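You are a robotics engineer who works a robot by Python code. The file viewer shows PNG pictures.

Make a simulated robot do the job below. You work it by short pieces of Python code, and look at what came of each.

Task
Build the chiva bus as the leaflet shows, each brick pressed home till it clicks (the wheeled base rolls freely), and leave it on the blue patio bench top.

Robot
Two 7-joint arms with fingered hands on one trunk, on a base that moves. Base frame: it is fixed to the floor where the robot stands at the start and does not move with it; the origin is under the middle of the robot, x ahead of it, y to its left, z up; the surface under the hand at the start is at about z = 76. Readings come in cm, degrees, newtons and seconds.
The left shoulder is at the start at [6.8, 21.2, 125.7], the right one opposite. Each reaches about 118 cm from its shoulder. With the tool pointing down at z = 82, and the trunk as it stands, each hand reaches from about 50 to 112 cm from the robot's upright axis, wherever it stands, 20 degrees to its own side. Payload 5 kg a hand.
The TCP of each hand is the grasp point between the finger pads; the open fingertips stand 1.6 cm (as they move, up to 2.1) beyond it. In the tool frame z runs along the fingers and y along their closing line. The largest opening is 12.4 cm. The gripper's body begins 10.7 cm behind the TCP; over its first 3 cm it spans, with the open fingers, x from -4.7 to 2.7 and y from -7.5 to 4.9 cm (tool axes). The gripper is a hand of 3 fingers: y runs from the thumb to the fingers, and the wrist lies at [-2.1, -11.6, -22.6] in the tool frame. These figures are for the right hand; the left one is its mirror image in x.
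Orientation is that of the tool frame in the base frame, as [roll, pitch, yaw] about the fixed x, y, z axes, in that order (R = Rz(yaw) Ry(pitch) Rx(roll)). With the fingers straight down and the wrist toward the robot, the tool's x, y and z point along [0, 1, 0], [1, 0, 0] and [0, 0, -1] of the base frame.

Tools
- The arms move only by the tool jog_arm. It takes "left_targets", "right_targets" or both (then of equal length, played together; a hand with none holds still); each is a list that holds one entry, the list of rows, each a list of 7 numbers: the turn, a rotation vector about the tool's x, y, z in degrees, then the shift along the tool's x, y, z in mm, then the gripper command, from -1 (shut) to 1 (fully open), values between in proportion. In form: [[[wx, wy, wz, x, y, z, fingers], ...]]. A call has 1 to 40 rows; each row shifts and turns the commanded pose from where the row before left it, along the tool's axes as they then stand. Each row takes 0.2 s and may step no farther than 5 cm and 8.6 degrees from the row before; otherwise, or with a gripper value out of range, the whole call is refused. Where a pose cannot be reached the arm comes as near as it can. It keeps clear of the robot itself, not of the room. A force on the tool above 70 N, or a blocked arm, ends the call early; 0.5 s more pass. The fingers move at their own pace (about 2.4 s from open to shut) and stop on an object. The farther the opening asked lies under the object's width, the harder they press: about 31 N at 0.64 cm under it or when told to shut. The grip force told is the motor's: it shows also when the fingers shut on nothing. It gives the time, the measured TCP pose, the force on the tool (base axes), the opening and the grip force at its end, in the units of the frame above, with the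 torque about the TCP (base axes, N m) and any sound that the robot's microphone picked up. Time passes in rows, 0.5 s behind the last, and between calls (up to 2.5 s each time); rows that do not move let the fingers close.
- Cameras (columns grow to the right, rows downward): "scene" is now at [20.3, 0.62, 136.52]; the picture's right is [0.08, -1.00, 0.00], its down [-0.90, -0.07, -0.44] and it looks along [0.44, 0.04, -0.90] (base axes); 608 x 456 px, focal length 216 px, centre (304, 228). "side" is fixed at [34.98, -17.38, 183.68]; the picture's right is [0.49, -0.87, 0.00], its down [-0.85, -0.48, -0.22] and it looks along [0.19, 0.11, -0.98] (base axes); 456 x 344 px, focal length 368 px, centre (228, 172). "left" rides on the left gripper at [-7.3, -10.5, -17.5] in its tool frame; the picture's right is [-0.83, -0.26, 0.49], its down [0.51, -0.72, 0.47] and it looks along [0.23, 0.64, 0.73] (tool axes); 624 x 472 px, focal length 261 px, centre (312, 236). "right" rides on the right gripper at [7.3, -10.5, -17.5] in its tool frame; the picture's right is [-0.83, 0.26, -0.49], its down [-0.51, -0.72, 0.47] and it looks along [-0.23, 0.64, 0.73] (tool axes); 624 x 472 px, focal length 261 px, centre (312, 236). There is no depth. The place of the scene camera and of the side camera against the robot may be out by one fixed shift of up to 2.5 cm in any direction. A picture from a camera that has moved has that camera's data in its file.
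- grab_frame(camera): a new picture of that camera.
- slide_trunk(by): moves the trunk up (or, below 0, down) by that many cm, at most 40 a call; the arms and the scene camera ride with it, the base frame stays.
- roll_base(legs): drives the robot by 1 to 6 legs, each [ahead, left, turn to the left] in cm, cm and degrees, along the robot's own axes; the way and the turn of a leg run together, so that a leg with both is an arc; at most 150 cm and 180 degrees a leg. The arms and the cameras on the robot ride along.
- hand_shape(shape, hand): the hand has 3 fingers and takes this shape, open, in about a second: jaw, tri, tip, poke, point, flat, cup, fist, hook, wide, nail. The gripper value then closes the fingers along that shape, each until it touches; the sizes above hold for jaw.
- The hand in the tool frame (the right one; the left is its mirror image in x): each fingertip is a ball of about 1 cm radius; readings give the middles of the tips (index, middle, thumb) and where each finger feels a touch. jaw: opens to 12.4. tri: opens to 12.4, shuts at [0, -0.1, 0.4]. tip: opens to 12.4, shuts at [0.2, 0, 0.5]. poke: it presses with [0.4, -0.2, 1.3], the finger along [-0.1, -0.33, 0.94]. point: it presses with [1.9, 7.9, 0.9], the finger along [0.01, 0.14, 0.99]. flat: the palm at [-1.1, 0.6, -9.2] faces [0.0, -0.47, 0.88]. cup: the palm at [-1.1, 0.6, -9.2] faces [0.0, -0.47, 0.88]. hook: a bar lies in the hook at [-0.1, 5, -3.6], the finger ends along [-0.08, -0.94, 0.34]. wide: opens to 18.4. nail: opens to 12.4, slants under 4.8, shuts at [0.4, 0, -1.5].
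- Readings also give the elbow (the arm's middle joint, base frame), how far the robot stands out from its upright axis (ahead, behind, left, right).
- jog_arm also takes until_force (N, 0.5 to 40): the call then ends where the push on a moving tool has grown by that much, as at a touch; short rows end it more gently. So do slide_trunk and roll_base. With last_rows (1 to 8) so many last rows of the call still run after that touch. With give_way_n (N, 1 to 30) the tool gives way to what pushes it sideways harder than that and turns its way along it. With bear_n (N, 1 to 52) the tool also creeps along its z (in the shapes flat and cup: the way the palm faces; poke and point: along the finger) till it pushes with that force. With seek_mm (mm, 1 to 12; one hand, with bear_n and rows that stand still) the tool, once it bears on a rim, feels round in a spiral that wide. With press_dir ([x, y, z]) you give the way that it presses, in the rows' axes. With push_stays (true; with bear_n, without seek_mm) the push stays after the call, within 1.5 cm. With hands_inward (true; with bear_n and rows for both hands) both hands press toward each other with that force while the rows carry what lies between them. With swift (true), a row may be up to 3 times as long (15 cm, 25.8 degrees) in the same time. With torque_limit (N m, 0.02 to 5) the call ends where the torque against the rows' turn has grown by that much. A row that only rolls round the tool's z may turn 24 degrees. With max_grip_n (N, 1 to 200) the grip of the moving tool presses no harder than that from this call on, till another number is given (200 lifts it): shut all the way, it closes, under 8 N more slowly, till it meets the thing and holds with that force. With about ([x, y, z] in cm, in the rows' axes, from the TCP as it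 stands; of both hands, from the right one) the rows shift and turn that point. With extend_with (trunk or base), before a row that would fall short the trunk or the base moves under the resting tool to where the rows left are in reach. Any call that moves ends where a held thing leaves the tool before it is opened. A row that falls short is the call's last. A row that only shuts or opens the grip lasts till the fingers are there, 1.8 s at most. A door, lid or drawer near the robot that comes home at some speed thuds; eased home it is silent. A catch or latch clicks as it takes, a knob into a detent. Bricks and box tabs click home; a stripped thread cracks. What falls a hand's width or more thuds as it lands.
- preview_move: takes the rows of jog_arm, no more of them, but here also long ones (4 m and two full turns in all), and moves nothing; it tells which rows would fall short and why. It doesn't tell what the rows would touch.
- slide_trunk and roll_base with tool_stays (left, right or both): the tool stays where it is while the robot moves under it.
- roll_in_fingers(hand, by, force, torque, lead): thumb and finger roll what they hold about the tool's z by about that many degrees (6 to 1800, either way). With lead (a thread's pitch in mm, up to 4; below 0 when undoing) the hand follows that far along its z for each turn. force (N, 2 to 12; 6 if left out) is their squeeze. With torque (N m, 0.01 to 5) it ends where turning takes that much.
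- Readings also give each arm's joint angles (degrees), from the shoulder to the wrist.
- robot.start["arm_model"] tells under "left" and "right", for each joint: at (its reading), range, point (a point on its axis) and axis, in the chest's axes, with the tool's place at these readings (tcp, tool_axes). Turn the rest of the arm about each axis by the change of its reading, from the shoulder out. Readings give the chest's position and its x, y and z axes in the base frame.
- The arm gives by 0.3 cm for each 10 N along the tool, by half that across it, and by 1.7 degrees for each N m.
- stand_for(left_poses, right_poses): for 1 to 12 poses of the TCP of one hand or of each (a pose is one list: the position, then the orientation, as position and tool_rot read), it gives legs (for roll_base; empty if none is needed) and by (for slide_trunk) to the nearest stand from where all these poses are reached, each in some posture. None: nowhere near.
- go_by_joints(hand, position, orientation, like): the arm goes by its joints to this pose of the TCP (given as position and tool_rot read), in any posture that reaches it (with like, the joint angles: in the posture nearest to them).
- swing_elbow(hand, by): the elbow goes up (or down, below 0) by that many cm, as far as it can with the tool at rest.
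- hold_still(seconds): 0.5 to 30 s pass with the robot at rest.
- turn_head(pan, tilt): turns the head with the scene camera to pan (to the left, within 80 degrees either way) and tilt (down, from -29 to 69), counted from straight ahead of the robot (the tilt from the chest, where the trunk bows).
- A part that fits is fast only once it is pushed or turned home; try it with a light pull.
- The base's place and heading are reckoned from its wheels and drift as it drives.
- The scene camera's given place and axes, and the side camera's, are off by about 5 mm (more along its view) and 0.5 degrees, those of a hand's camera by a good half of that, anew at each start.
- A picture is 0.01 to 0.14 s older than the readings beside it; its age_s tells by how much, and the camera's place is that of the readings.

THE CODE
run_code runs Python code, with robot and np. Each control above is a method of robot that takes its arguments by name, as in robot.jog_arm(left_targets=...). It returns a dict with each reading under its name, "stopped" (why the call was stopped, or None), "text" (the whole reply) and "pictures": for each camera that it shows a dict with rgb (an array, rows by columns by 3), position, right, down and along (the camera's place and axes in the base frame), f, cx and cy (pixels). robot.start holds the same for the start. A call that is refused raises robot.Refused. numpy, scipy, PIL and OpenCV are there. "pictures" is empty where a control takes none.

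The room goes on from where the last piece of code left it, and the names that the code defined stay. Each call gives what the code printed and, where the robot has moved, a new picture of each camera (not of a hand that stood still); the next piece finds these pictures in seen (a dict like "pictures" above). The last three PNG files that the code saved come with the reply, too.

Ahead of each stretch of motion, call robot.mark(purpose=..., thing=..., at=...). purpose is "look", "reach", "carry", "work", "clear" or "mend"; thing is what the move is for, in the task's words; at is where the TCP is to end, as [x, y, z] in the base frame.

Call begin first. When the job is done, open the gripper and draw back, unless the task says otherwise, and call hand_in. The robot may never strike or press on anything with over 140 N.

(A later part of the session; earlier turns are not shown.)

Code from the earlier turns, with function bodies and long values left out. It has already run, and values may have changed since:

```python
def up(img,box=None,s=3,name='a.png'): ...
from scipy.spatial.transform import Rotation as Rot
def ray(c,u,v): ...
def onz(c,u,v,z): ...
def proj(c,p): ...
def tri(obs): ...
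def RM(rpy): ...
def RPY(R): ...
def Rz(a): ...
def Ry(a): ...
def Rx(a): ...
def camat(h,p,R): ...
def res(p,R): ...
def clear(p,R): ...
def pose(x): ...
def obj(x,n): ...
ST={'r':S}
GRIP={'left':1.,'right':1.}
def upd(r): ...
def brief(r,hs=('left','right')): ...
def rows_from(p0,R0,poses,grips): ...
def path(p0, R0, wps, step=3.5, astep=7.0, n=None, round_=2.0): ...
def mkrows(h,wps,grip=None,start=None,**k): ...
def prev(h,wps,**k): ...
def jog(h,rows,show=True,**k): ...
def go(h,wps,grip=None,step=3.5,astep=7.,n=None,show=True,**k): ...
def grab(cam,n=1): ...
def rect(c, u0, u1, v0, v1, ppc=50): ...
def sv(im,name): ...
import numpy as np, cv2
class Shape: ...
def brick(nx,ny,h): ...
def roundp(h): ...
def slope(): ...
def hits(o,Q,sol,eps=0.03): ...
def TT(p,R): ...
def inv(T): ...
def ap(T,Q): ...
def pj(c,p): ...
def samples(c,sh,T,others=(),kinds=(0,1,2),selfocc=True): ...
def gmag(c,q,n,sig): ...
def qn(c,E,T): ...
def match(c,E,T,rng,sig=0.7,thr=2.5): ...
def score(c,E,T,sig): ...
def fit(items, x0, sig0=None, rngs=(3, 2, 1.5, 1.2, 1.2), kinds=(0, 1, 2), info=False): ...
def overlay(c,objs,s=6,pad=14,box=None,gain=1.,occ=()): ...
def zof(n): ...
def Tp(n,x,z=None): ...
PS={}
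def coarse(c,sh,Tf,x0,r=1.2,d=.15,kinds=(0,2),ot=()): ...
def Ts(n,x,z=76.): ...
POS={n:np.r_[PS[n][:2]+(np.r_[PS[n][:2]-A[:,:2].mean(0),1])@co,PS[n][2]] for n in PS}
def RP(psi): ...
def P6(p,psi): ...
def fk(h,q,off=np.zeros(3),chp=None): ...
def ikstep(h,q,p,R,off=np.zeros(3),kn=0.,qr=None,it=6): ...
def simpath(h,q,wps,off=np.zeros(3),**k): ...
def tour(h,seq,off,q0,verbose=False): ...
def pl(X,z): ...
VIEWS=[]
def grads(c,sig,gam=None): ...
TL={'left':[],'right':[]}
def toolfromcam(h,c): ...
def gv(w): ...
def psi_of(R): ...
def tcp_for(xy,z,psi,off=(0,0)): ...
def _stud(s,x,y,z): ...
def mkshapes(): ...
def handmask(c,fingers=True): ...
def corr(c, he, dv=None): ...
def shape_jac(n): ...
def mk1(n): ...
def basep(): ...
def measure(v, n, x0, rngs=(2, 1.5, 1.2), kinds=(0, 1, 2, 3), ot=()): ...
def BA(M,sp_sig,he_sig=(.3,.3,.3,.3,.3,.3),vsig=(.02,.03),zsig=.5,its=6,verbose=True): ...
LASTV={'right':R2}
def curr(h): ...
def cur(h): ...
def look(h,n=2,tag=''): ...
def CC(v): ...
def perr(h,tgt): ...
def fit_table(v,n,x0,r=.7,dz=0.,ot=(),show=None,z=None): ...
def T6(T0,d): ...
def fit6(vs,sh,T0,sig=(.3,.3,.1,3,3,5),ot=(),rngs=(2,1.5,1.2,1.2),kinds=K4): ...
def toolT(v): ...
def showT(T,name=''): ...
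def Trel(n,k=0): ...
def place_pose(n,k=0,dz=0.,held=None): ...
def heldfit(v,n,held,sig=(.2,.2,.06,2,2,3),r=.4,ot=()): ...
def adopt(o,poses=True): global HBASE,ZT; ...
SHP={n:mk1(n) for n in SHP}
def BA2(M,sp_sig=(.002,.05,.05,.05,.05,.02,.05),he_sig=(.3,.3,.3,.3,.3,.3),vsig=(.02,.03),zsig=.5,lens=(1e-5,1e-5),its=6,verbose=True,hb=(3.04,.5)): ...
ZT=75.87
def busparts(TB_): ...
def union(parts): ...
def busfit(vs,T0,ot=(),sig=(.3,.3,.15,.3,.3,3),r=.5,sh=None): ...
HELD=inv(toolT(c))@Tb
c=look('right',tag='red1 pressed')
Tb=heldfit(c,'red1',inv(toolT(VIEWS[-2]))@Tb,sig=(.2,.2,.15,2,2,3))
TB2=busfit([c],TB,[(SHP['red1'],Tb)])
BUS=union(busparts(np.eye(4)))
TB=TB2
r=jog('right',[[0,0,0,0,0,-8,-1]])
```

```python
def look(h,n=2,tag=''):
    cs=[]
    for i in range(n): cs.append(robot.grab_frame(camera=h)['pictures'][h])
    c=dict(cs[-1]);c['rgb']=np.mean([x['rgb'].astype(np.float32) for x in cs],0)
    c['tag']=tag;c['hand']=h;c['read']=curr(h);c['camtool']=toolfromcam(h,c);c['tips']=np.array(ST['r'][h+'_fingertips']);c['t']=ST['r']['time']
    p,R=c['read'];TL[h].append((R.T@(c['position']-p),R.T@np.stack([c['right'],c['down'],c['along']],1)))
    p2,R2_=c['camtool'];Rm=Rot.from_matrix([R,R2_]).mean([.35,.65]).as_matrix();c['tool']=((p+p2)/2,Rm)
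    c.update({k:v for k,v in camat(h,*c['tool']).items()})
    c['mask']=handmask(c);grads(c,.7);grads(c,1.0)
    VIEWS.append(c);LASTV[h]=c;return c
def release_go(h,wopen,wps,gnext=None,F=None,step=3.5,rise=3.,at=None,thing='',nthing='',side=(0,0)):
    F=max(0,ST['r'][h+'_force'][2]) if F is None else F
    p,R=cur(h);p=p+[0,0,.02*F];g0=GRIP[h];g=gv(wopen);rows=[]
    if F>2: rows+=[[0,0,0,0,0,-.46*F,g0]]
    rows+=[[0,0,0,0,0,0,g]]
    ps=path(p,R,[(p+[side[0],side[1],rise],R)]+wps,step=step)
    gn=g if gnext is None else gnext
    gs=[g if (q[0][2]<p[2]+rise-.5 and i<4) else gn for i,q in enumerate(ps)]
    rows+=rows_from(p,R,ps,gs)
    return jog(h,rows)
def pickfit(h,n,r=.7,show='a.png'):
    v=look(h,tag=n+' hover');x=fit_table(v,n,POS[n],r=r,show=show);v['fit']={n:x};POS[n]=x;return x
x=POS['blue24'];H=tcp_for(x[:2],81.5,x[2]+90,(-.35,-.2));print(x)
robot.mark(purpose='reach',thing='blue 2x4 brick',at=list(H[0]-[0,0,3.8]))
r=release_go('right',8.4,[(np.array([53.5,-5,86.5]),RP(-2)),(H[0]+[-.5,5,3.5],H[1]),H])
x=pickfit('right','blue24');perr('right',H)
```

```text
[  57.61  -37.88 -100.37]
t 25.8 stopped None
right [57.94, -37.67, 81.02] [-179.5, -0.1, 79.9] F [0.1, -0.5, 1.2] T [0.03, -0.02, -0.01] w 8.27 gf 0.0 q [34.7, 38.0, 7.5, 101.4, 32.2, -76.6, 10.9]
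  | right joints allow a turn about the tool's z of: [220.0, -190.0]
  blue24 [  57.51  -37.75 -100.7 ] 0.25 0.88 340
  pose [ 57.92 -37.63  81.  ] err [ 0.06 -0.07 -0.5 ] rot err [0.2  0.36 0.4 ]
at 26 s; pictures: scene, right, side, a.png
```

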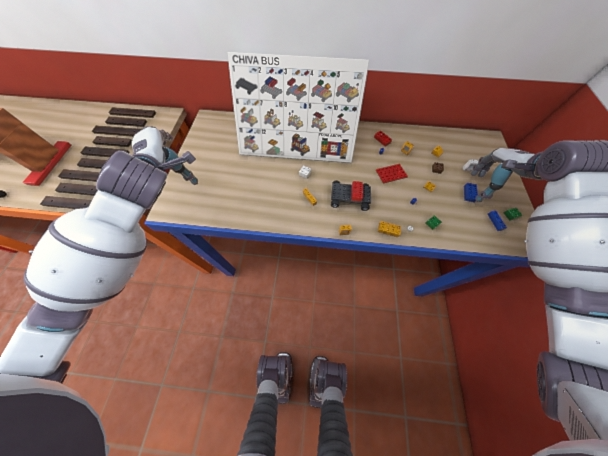

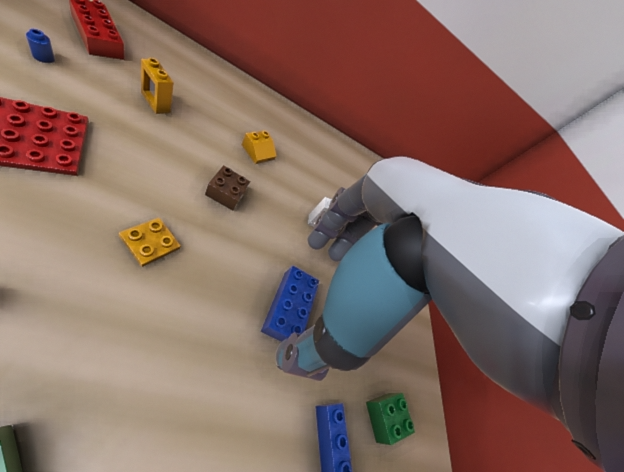

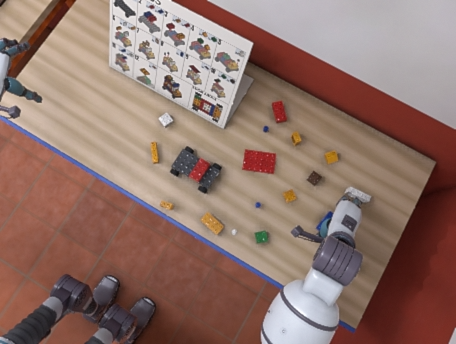

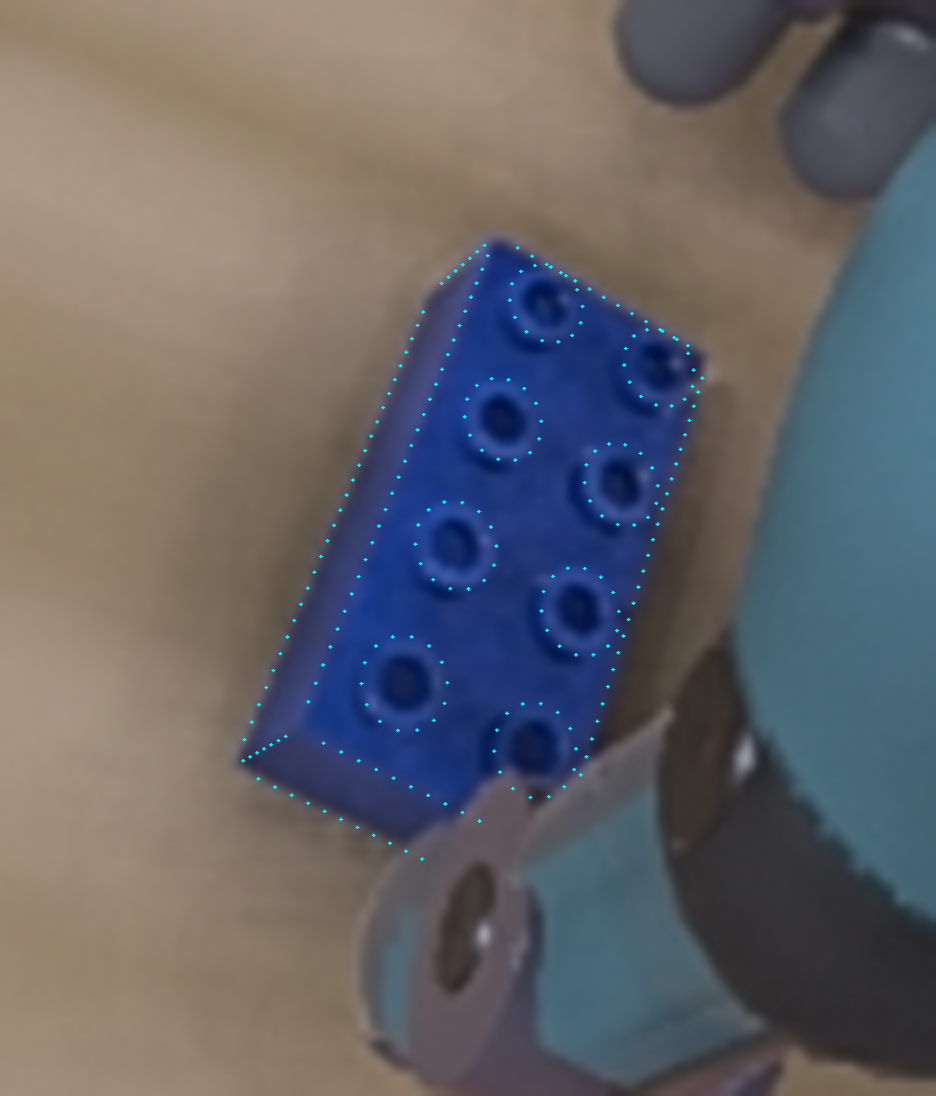

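```python
def Tside(x): return TT([x[0],x[1],75.+3.0],Rz(x[2]))
SREF=None
def bus_side(show=None,r=1.):
    global SB
    c=grab('side',2);x=coarse(c,BUS,Tside,SB,r=r,d=.15,kinds=(0,2))
    x,st=fit(lambda x:[(c,BUS,Tside(x),())],x,[1,1,10],rngs=(1.5,1.2,1.),kinds=(0,2));SB=x
    if show: sv(overlay(c,[(BUS,Tside(x))],10),show)
    print('  side bus',x,st['rms'],st['inl']);return x
SB=PS['base'].copy();x=bus_side();print(x-PS['base'])
def grasp(h,n,psi,hz,off,g=-1,r=.7,show='a.png',**k):
    global HELD
    x=POS[n];Gp=tcp_for(x[:2],ZT+hz,psi,off)
    rows=mkrows(h,[Gp],step=1.8)+[[0,0,0,0,0,0,g]]
    rr=jog(h,rows,**k);v=look(h,tag=n+' grip');perr(h,Gp);v['mask']=handmask(v,False)
    x=fit_table(v,n,x,r=r,show=show);HELD=inv(toolT(v))@Tp(n,x);showT(HELD,'in hand');return v
v=grasp('right','blue24',POS['blue24'][2]+90,1.9,(-.35,-.2))
```

```text
side bus [ 51.76   3.26 -91.8 ] 0.3 0.75
[-0.02 -0.01  0.1 ]
t 28.4 stopped None
right [57.57, -37.4, 77.97] [179.8, 0.1, 79.1] F [-0.1, -0.6, 0.1] T [-0.02, 0.02, 0.01] w 5.48 gf 31.0 q [32.7, 36.5, 7.1, 100.6, 29.8, -73.2, 11.4]
  | right_touch: [[0.9, 3.1, 0.47], [-1.57, 3.2, 0.54], [0.03, -3.21, 0.46]]
  | right joints allow a turn about the tool's z of: [210.0, -190.0]
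  pose [ 57.64 -37.4   77.93] err [-0.13  0.04  0.16] rot err [-0.26 -0.2  -0.11]
  blue24 [ 57.31 -37.81 -99.78] 0.28 0.87 211
  in hand [-0.46 -0.25  2.06] rot [179.76  -0.22 178.97]
at 28 s; pictures: scene, right, side, a.png
```

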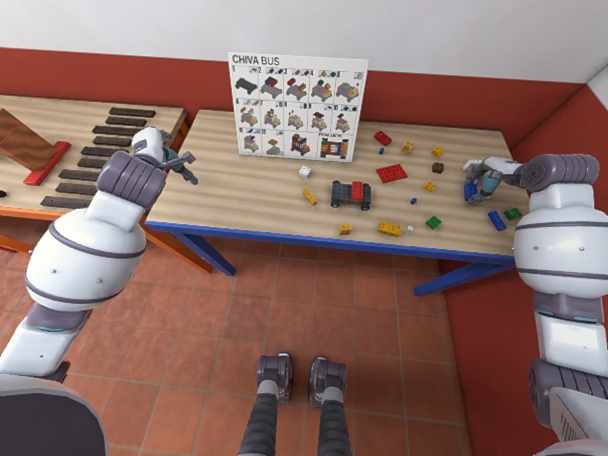

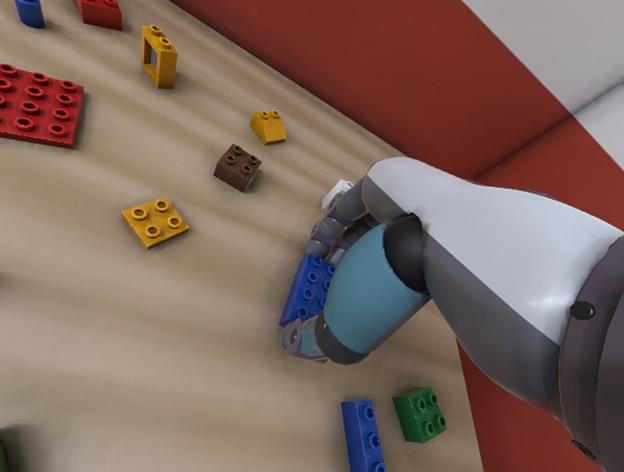

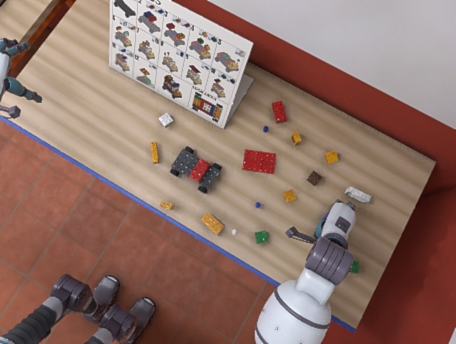

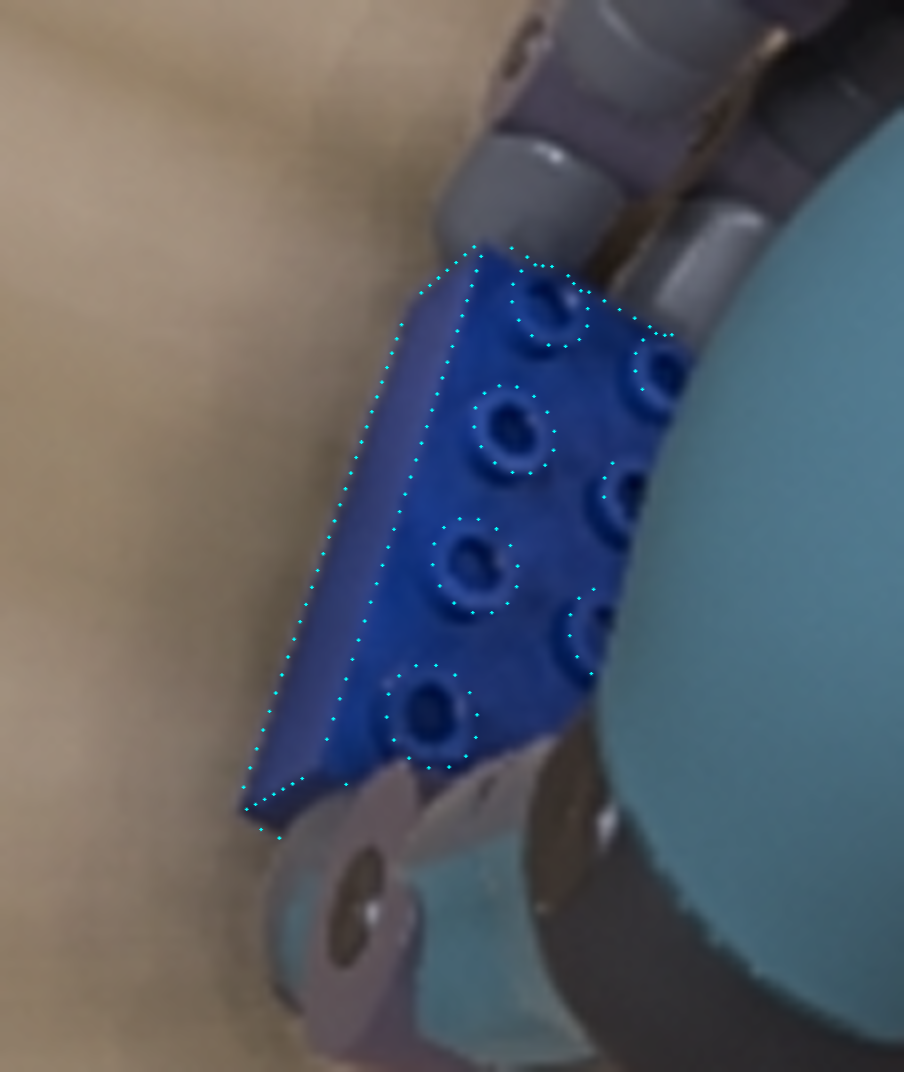

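```python
TB=TT([52.46,2.97,78.88],Rz(-91.5));HBASE=3.0
def flat(T): return TT(T[:3,3],Rz(Rot.from_matrix(T[:3,:3]).as_euler('xyz',degrees=True)[2]))
def place_pose(n,k=0,dz=0.,held=None,b=(0,0)):
    T=TB@TT([b[0],b[1],0],np.eye(3))@Trel(n,k)@inv(HELD if held is None else held);return T[:3,3]+[0,0,dz],T[:3,:3]
def survey(h,n,k=0,show='a.png',hs=(.2,.2,.08,2,2,3),bs=(.3,.3,.12,.2,.2,2),r=.5,extra=(),s=8):
    global TB,HELD,TH
    v=look(h,tag=n+' over');Tb=heldfit(v,n,HELD,sig=hs);HELD=inv(toolT(v))@Tb;showT(HELD,'in hand');TH=Tb
    TB=busfit([v]+list(extra),flat(TB),[(SHP[n],Tb)],sig=bs,r=r);showT(TB,'bus')
    showT(inv(TB@Trel(n,k))@Tb,'piece vs seat (piece axes)')
    if show:
        m=v['mask'];v['mask']=handmask(v,False);sv(overlay(CC(v),[(BUS,TB),(SHP[n],Tb)],s,pad=15),show);v['mask']=m
    return v
H=place_pose('blue24',dz=1.1,b=(-.5,0));p,R=cur('right')
robot.mark(purpose='carry',thing='blue 2x4 brick',at=list(place_pose('blue24')[0]))
r=go('right',[(p+[0,0,3],R),(p+[-.6,5,7.],RP(-9)),(H[0]+[0,-4,3.6],H[1]),(H[0]+[0,0,2.4],H[1]),H])
v=survey('right','blue24');perr('right',H)
```

```text
t 32.1 stopped None
right [52.85, 5.4, 81.8] [179.9, -0.1, 87.4] F [-1.0, 0.5, -0.3] T [0.0, -0.02, 0.0] w 5.35 gf 31.3 q [40.9, 16.1, -26.2, 120.5, 2.5, -94.8, 32.5]
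  | right_touch: [[0.85, 3.13, 0.51], [-1.63, 3.24, 0.47], [0.06, -3.23, 0.41]]
  | right joints allow a turn about the tool's z of: [80.0, -240.0]
  fit6 d [ 0.01  0.01 -0.01 -0.5  -0.01 -0.18] 0.27 0.82 211 sd [0.06 0.04 0.07 0.69 0.64 0.39]
  in hand [-0.45 -0.25  2.07] rot [179.79   0.27 179.15]
  fit6 d [-0.07 -0.02  0.05 -0.   -0.03 -0.41] 0.27 0.83 345 sd [0.02 0.02 0.05 0.18 0.19 0.15]
  bus [52.37  2.93 78.93] rot [  0.03  -0.   -91.91]
  piece vs seat (piece axes) [-0.44  0.15  0.76] rot [-0.26 -0.25  0.29]
  pose [52.85  5.41 81.75] err [ 0.07 -0.12 -0.29] rot err [0.25 0.25 0.07]
at 32 s; pictures: scene, right, side, a.png
```

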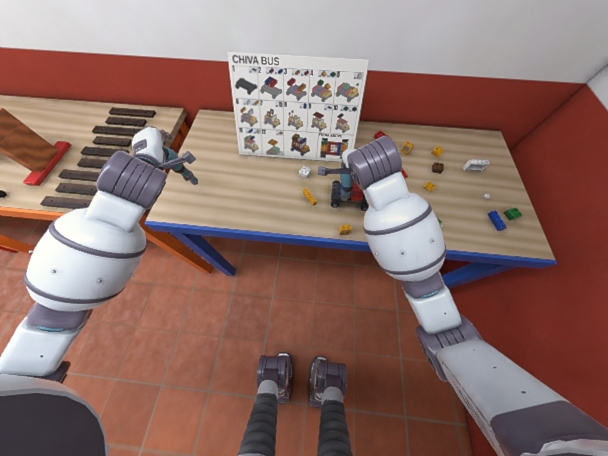

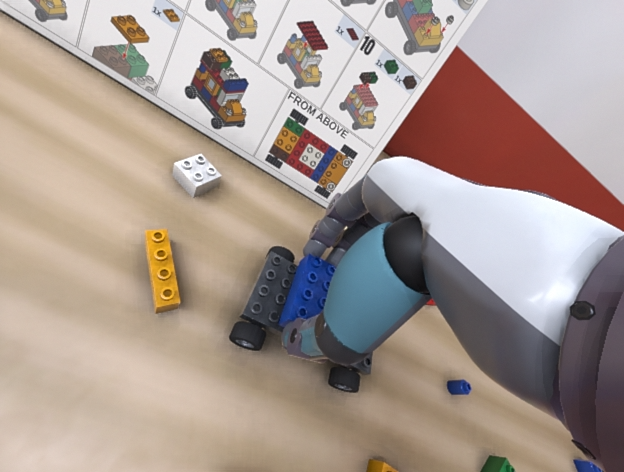

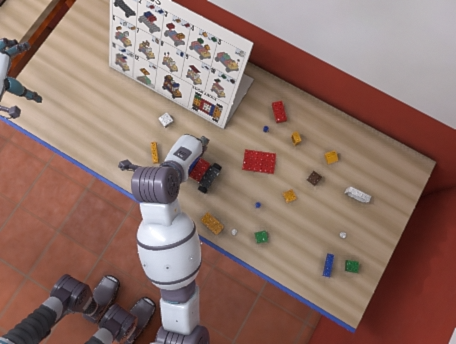

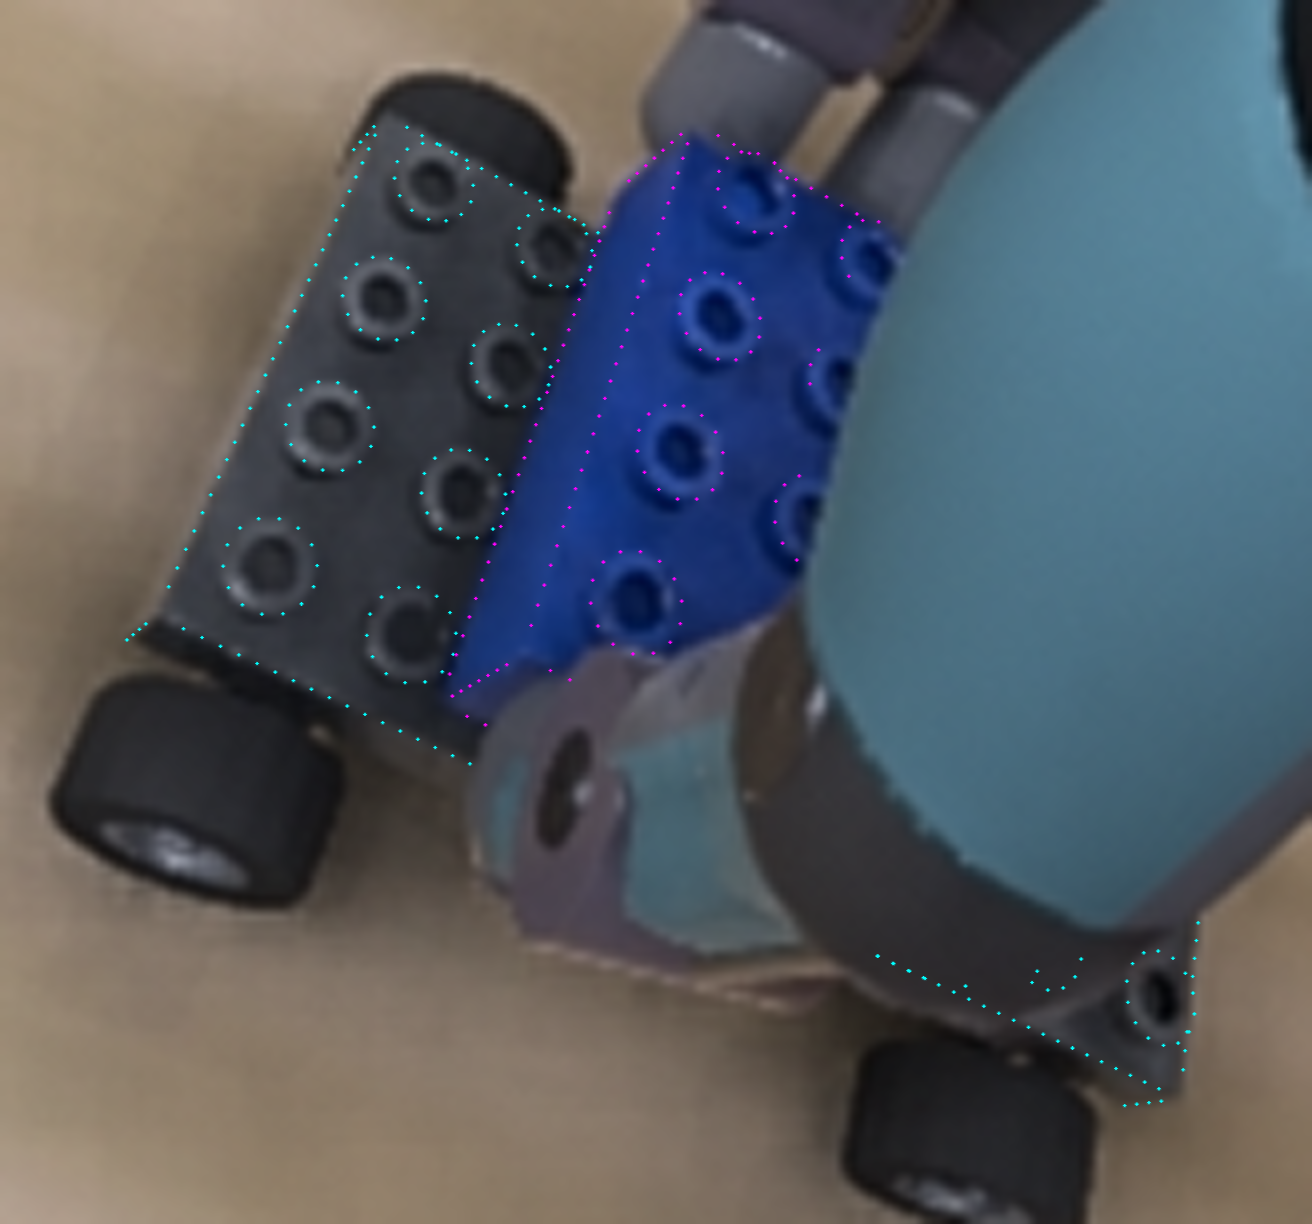

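```python
_hm=handmask
def handmask(c,fingers=True):
    m=_hm(c,fingers);fl=(lambda P:np.array([(624-u,v) for u,v in P])) if c['hand']=='left' else (lambda P:np.array(P))
    cv2.fillPoly(m,[fl([(322,330),(330,362),(348,370),(368,360),(432,308),(400,280)]).astype(np.int32)],1);return m
def clicked(r): return 'click' in r['text']
def seat(h,n,k=0,F=32,dz=.62,nrows=8,check=True,**kw):
    H=place_pose(n,k,dz=dz);robot.mark(purpose='work',thing=NAME[n],at=[float(a) for a in place_pose(n,k)[0]])
    go(h,[H],n=2,show=False)
    if check:
        v=survey(h,n,k,show=None,r=.25);d=(inv(TB@Trel(n,k))@TH)[:3,3]
        if np.hypot(d[0],d[1])>.17: print('off, not pressing');return None
        p,R=cur(h);t=place_pose(n,k)[0];e=R.T@np.r_[(t-p)[:2],0]*10
    else: e=np.zeros(3)
    rows=[[0,0,0,float(e[0]),float(e[1]),0,GRIP[h]]]+[[0,0,0,0,0,0,GRIP[h]]]*(nrows-1)
    r=jog(h,rows,bear_n=F,**kw);print('CLICK' if clicked(r) else 'no click');return r
NAME=dict(red1='red 2x4 brick',red2='second red 2x4 brick',blue24='blue 2x4 brick',yel24='yellow 2x4 brick',slope='yellow slope brick',green1='green 2x2 brick',green2='second green 2x2 brick',
 wr1='white round plate',wr2='second white round plate',screen='white windscreen',yel14='yellow 1x4 brick',win1='yellow window',win2='second yellow window',br1='blue round brick',br2='second blue round brick',
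 roof='red roof plate',brown='brown 2x2 brick',blue14='blue 1x4 brick',white='white 2x2 brick',yplate='yellow 2x2 plate')
r=seat('right','blue24')
v=survey('right','blue24',hs=(.2,.2,.15,2,2,3),r=.25)
```

```text
fit6 d [-0.02  0.03 -0.01 -0.04  0.23 -0.38] 0.26 0.86 216 sd [0.06 0.03 0.07 0.66 0.63 0.36]
  in hand [-0.42 -0.27  2.08] rot [179.56   0.33 179.52]
  fit6 d [ 0.01  0.03  0.03 -0.   -0.04  0.1 ] 0.26 0.89 293 sd [0.03 0.02 0.06 0.19 0.19 0.2 ]
  bus [52.45  3.04 78.95] rot [  0.04  -0.   -91.81]
  piece vs seat (piece axes) [-0.07 -0.    0.74] rot [ 0.04 -0.22 -0.72]
t 34.6 stopped None
right [52.83, 4.97, 81.32] [178.9, -0.4, 86.9] F [-1.3, -0.1, 30.7] T [0.02, 0.12, 0.02] w 5.37 gf 31.1 q [39.8, 16.4, -25.8, 120.6, 1.9, -92.9, 32.9]
  | right_touch: [[0.8, 3.15, 0.48], [-1.5, 3.1, 0.42], [0.18, -3.29, 0.44]]
  | right joints allow a turn about the tool's z of: [90.0, -240.0]
no click
  fit6 d [-0.02  0.01  0.02 -0.16  0.61  0.03] 0.25 0.87 210 sd [0.08 0.04 0.11 0.67 0.69 0.38]
  in hand [-0.49 -0.21  2.06] rot [178.95   0.51 179.49]
  fit6 d [ 0.01 -0.01 -0.03  0.01 -0.03 -0.24] 0.26 0.91 300 sd [0.03 0.02 0.06 0.19 0.19 0.18]
  bus [52.37  2.93 78.93] rot [  0.03   0.01 -92.05]
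  piece vs seat (piece axes) [-0.02  0.14  0.34] rot [-0.05 -0.19 -0.52]
at 35 s; pictures: scene, right, side, a.png
```

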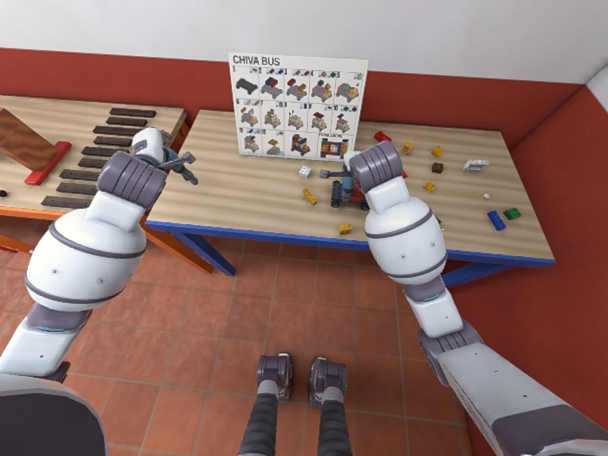

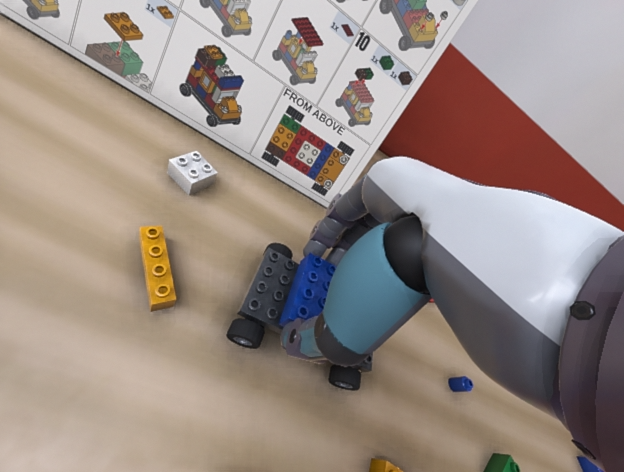

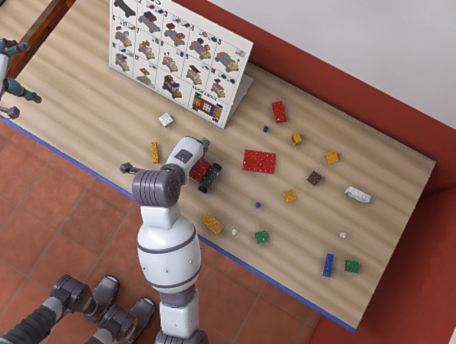

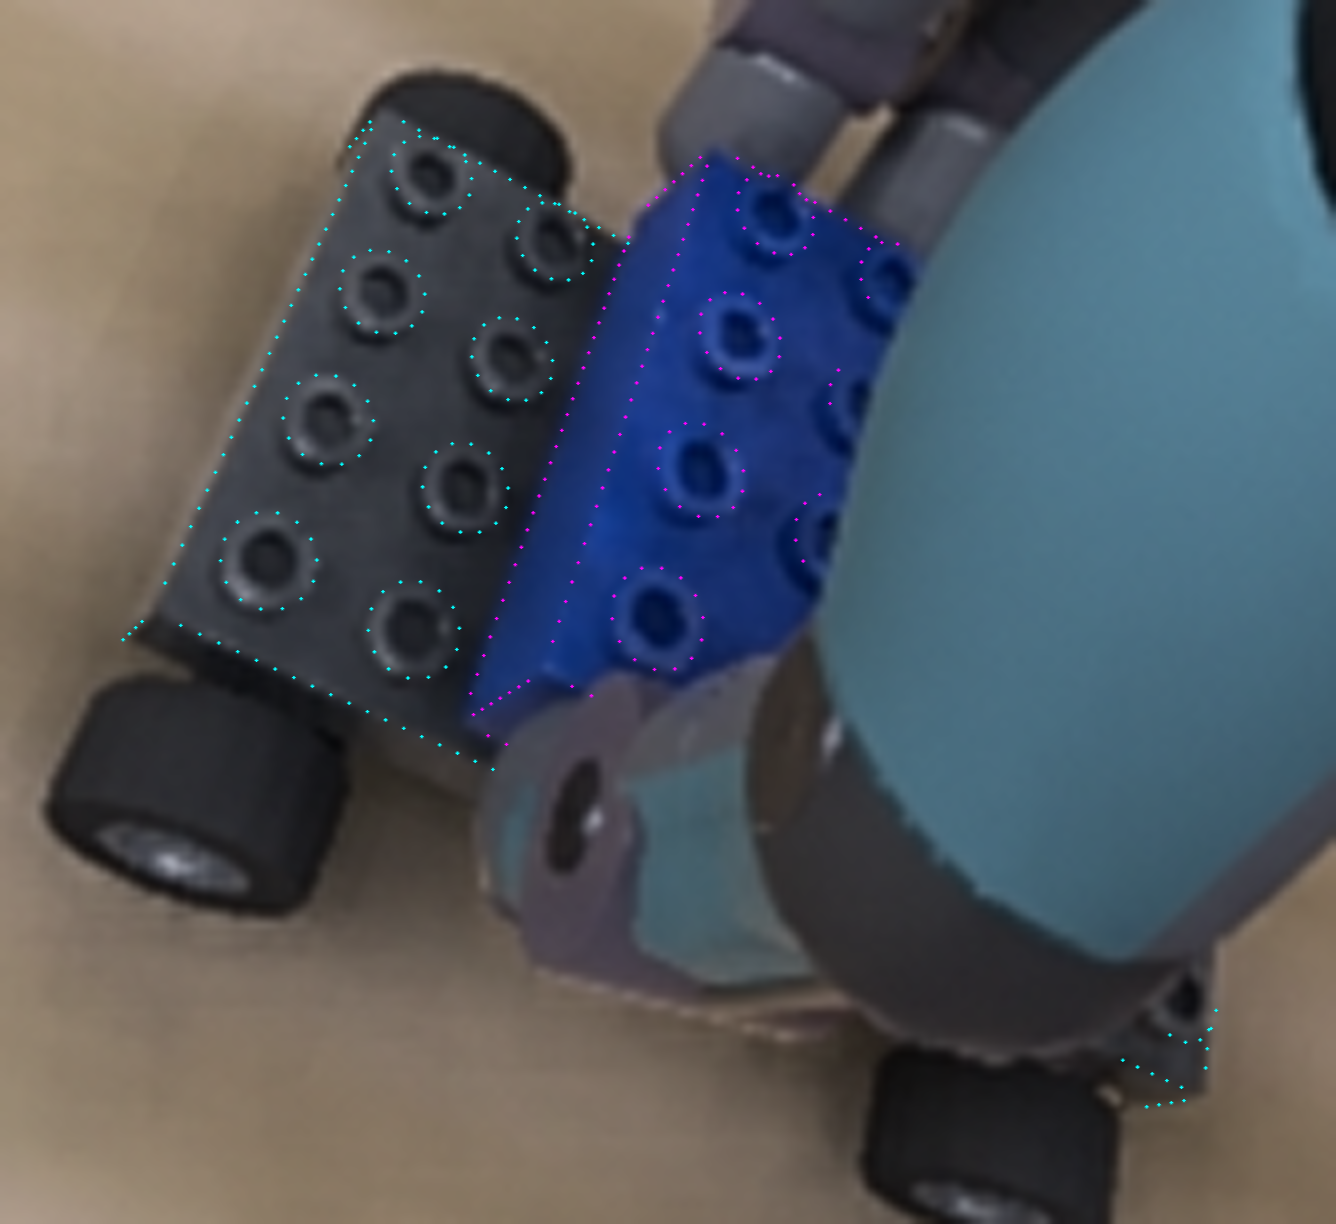

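```python
robot.mark(purpose='mend',thing='blue 2x4 brick',at=[52.7,4.97,81.5])
r=jog('right',[[0,0,0,0,0,-9,-1],[0,0,0,0,0,-7.5,-1]])
v=survey('right','blue24',hs=(.2,.2,.1,2,2,3),r=.25)
```

```text
t 35.5 stopped None
right [52.82, 4.91, 81.42] [179.5, -0.1, 86.9] F [0.0, 0.1, 0.4] T [0.01, -0.01, 0.03] w 5.27 gf 31.5 q [40.1, 16.3, -25.7, 120.9, 2.0, -93.9, 32.6]
  | right_touch: [[0.8, 3.07, 0.54], [-1.51, 3.07, 0.4], [0.18, -3.33, 0.36]]
  | right joints allow a turn about the tool's z of: [80.0, -240.0]
  fit6 d [-0.03 -0.03 -0.01  0.02  0.25 -0.17] 0.27 0.86 214 sd [0.07 0.04 0.08 0.66 0.66 0.36]
  in hand [-0.44 -0.32  2.07] rot [178.71   0.51 179.65]
  fit6 d [-0.04  0.   -0.01  0.01 -0.06 -0.2 ] 0.29 0.89 296 sd [0.03 0.02 0.06 0.19 0.19 0.2 ]
  bus [52.4   2.85 78.92] rot [  0.06   0.01 -92.25]
  piece vs seat (piece axes) [-0.01 -0.03  0.42] rot [-0.82 -0.48 -0.36]
at 35 s; pictures: scene, side, a.png
```

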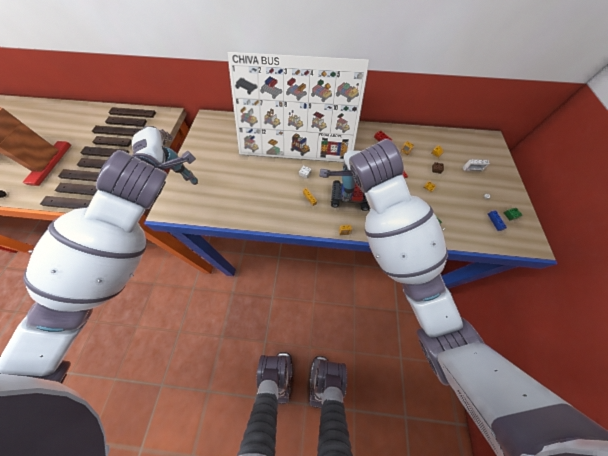

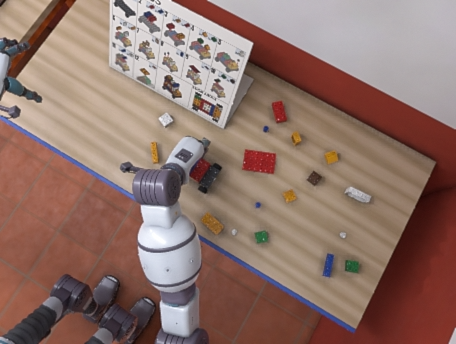

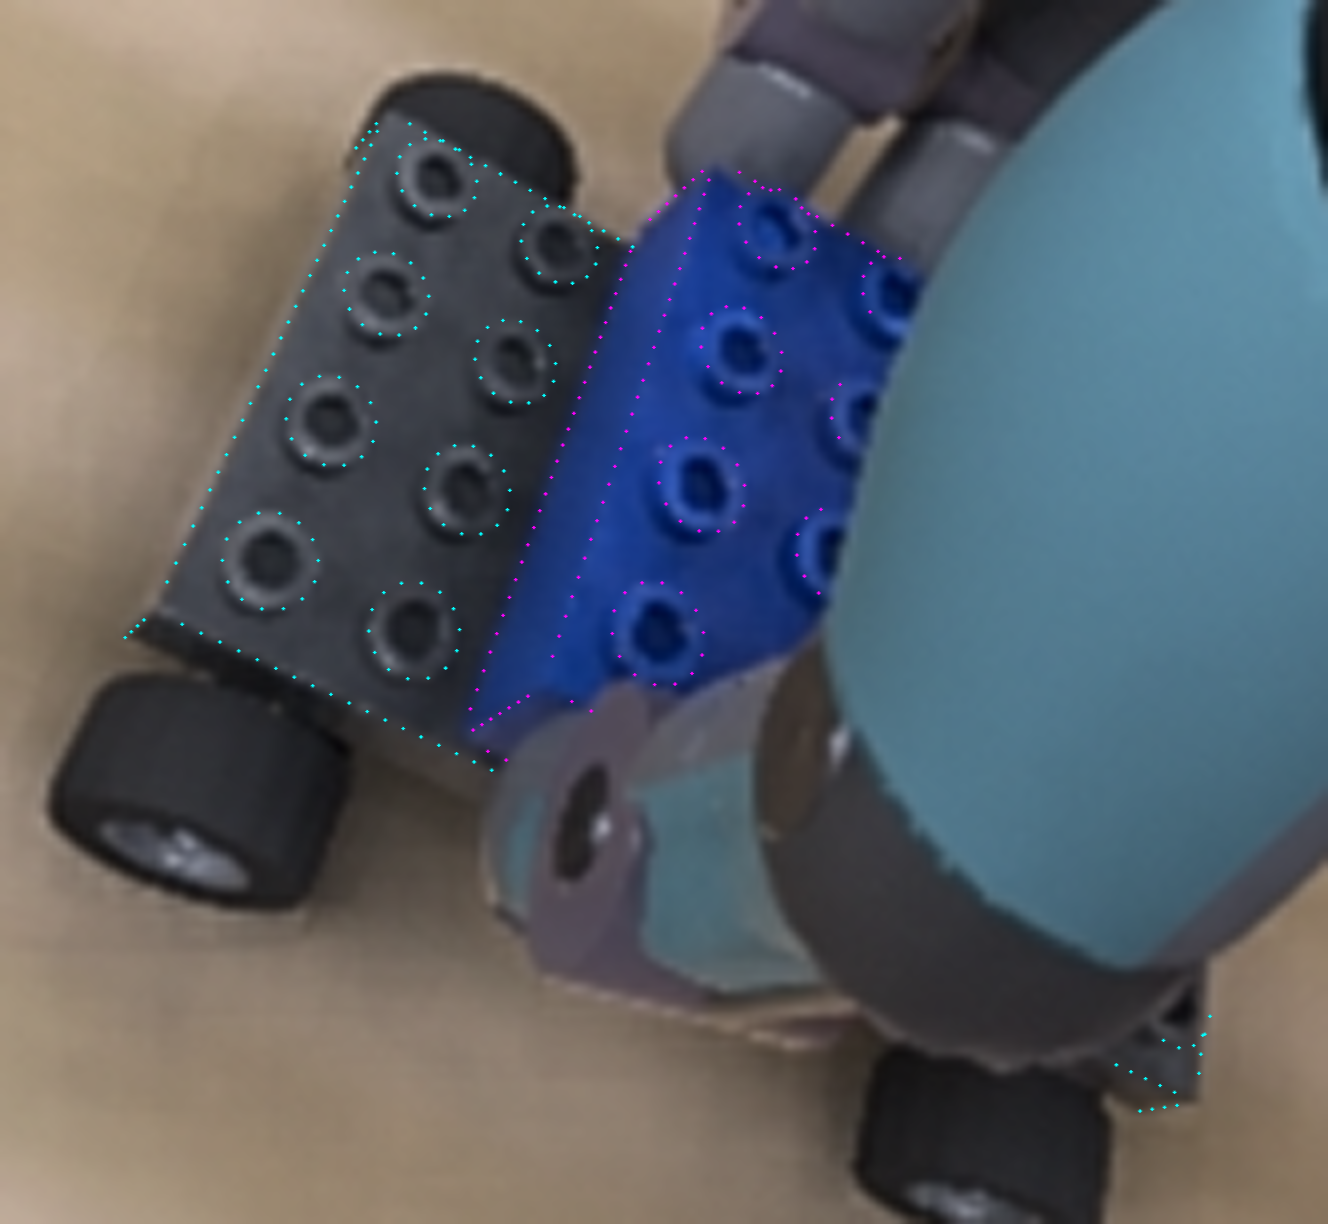

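```python
robot.mark(purpose='work',thing='blue 2x4 brick',at=[52.8,4.9,81.0])
r=jog('right',[[0,0,0,0,0,0,-1]]*4,bear_n=34,seek_mm=2)
v=survey('right','blue24',hs=(.2,.2,.15,2,2,3),r=.25)
```

```text
t 52.4 stopped None
right [52.45, 5.07, 81.37] [179.4, -0.1, 86.9] F [1.7, 0.0, 1.2] T [-0.02, -0.1, 0.03] w 5.22 gf 30.5 q [39.5, 15.7, -25.3, 121.1, 1.4, -93.9, 32.0]
  | right_touch: [[0.93, 2.93, 0.53], [-1.43, 3.08, 0.52], [0.06, -3.27, 0.47]]
  | right joints allow a turn about the tool's z of: [80.0, -240.0]
  | the right tool went since the first touch: [-0.18, 0.12, 0.0]
  fit6 d [-0.01  0.02  0.02 -0.73 -0.36 -0.19] 0.25 0.9 216 sd [0.08 0.04 0.1  0.65 0.7  0.37]
  in hand [-0.43 -0.32  2.04] rot [179.1    1.22 179.84]
  fit6 d [-0.08 -0.    0.02  0.   -0.04 -0.52] 0.25 0.92 298 sd [0.03 0.02 0.05 0.18 0.19 0.19]
  bus [52.15  3.07 78.94] rot [  0.04   0.   -92.77]
  piece vs seat (piece axes) [-0.   -0.03  0.36] rot [-0.35 -1.11 -0.1 ]
at 52 s; pictures: scene, side, a.png
```

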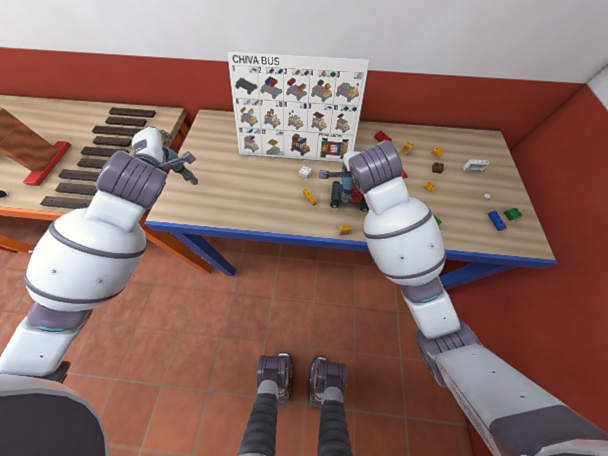

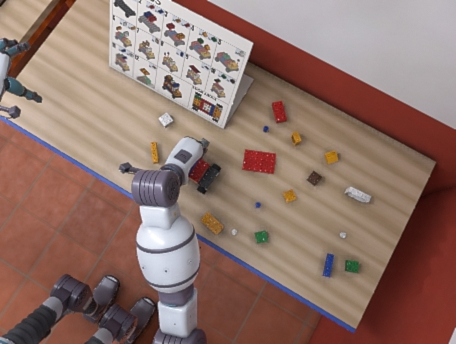

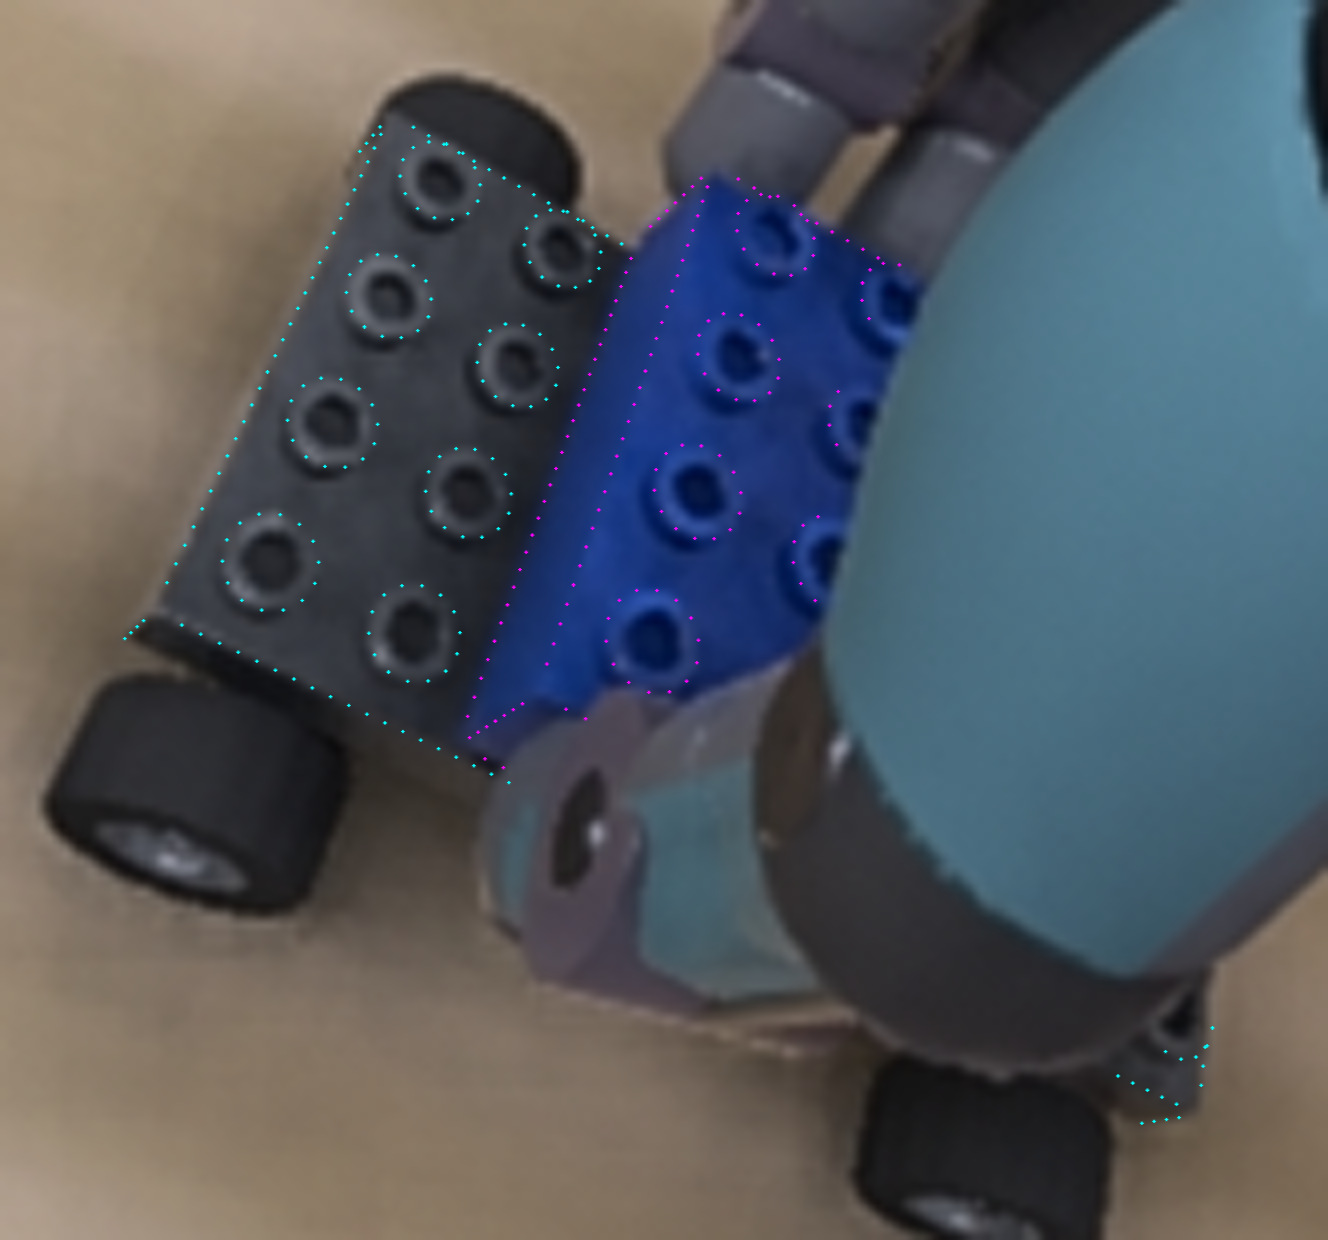

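```python
r=jog('right',[[0,0,0,0,0,0,-1]]*8,bear_n=34);print(clicked(r))
v=survey('right','blue24',hs=(.2,.2,.15,2,2,3),r=.25)
```

```text
t 54.2 stopped None
right [52.47, 5.1, 80.96] [178.8, -0.5, 86.9] F [0.1, 1.1, 33.0] T [0.03, 0.06, 0.04] w 5.34 gf 31.5 q [38.9, 15.7, -25.3, 120.6, 1.1, -92.4, 32.2]
  | right_touch: [[0.95, 2.98, 0.54], [-1.5, 2.97, 0.43], [0.12, -3.31, 0.41]]
  | right joints allow a turn about the tool's z of: [90.0, -240.0]
  | heard: click
True
  fit6 d [-0.01  0.02  0.04 -0.09  0.05 -0.02] 0.24 0.89 208 sd [0.08 0.04 0.1  0.65 0.69 0.38]
  in hand [-0.48 -0.25  2.  ] rot [179.06   1.31 179.86]
  fit6 d [-0.07  0.02  0.08 -0.01 -0.04 -0.02] 0.25 0.92 302 sd [0.03 0.02 0.05 0.18 0.18 0.17]
  bus [52.15  3.08 79.01] rot [  0.04  -0.01 -92.8 ]
  piece vs seat (piece axes) [ 0.04  0.05 -0.05] rot [ 0.21 -0.89 -0.07]
at 54 s; pictures: scene, right, side, a.png
```

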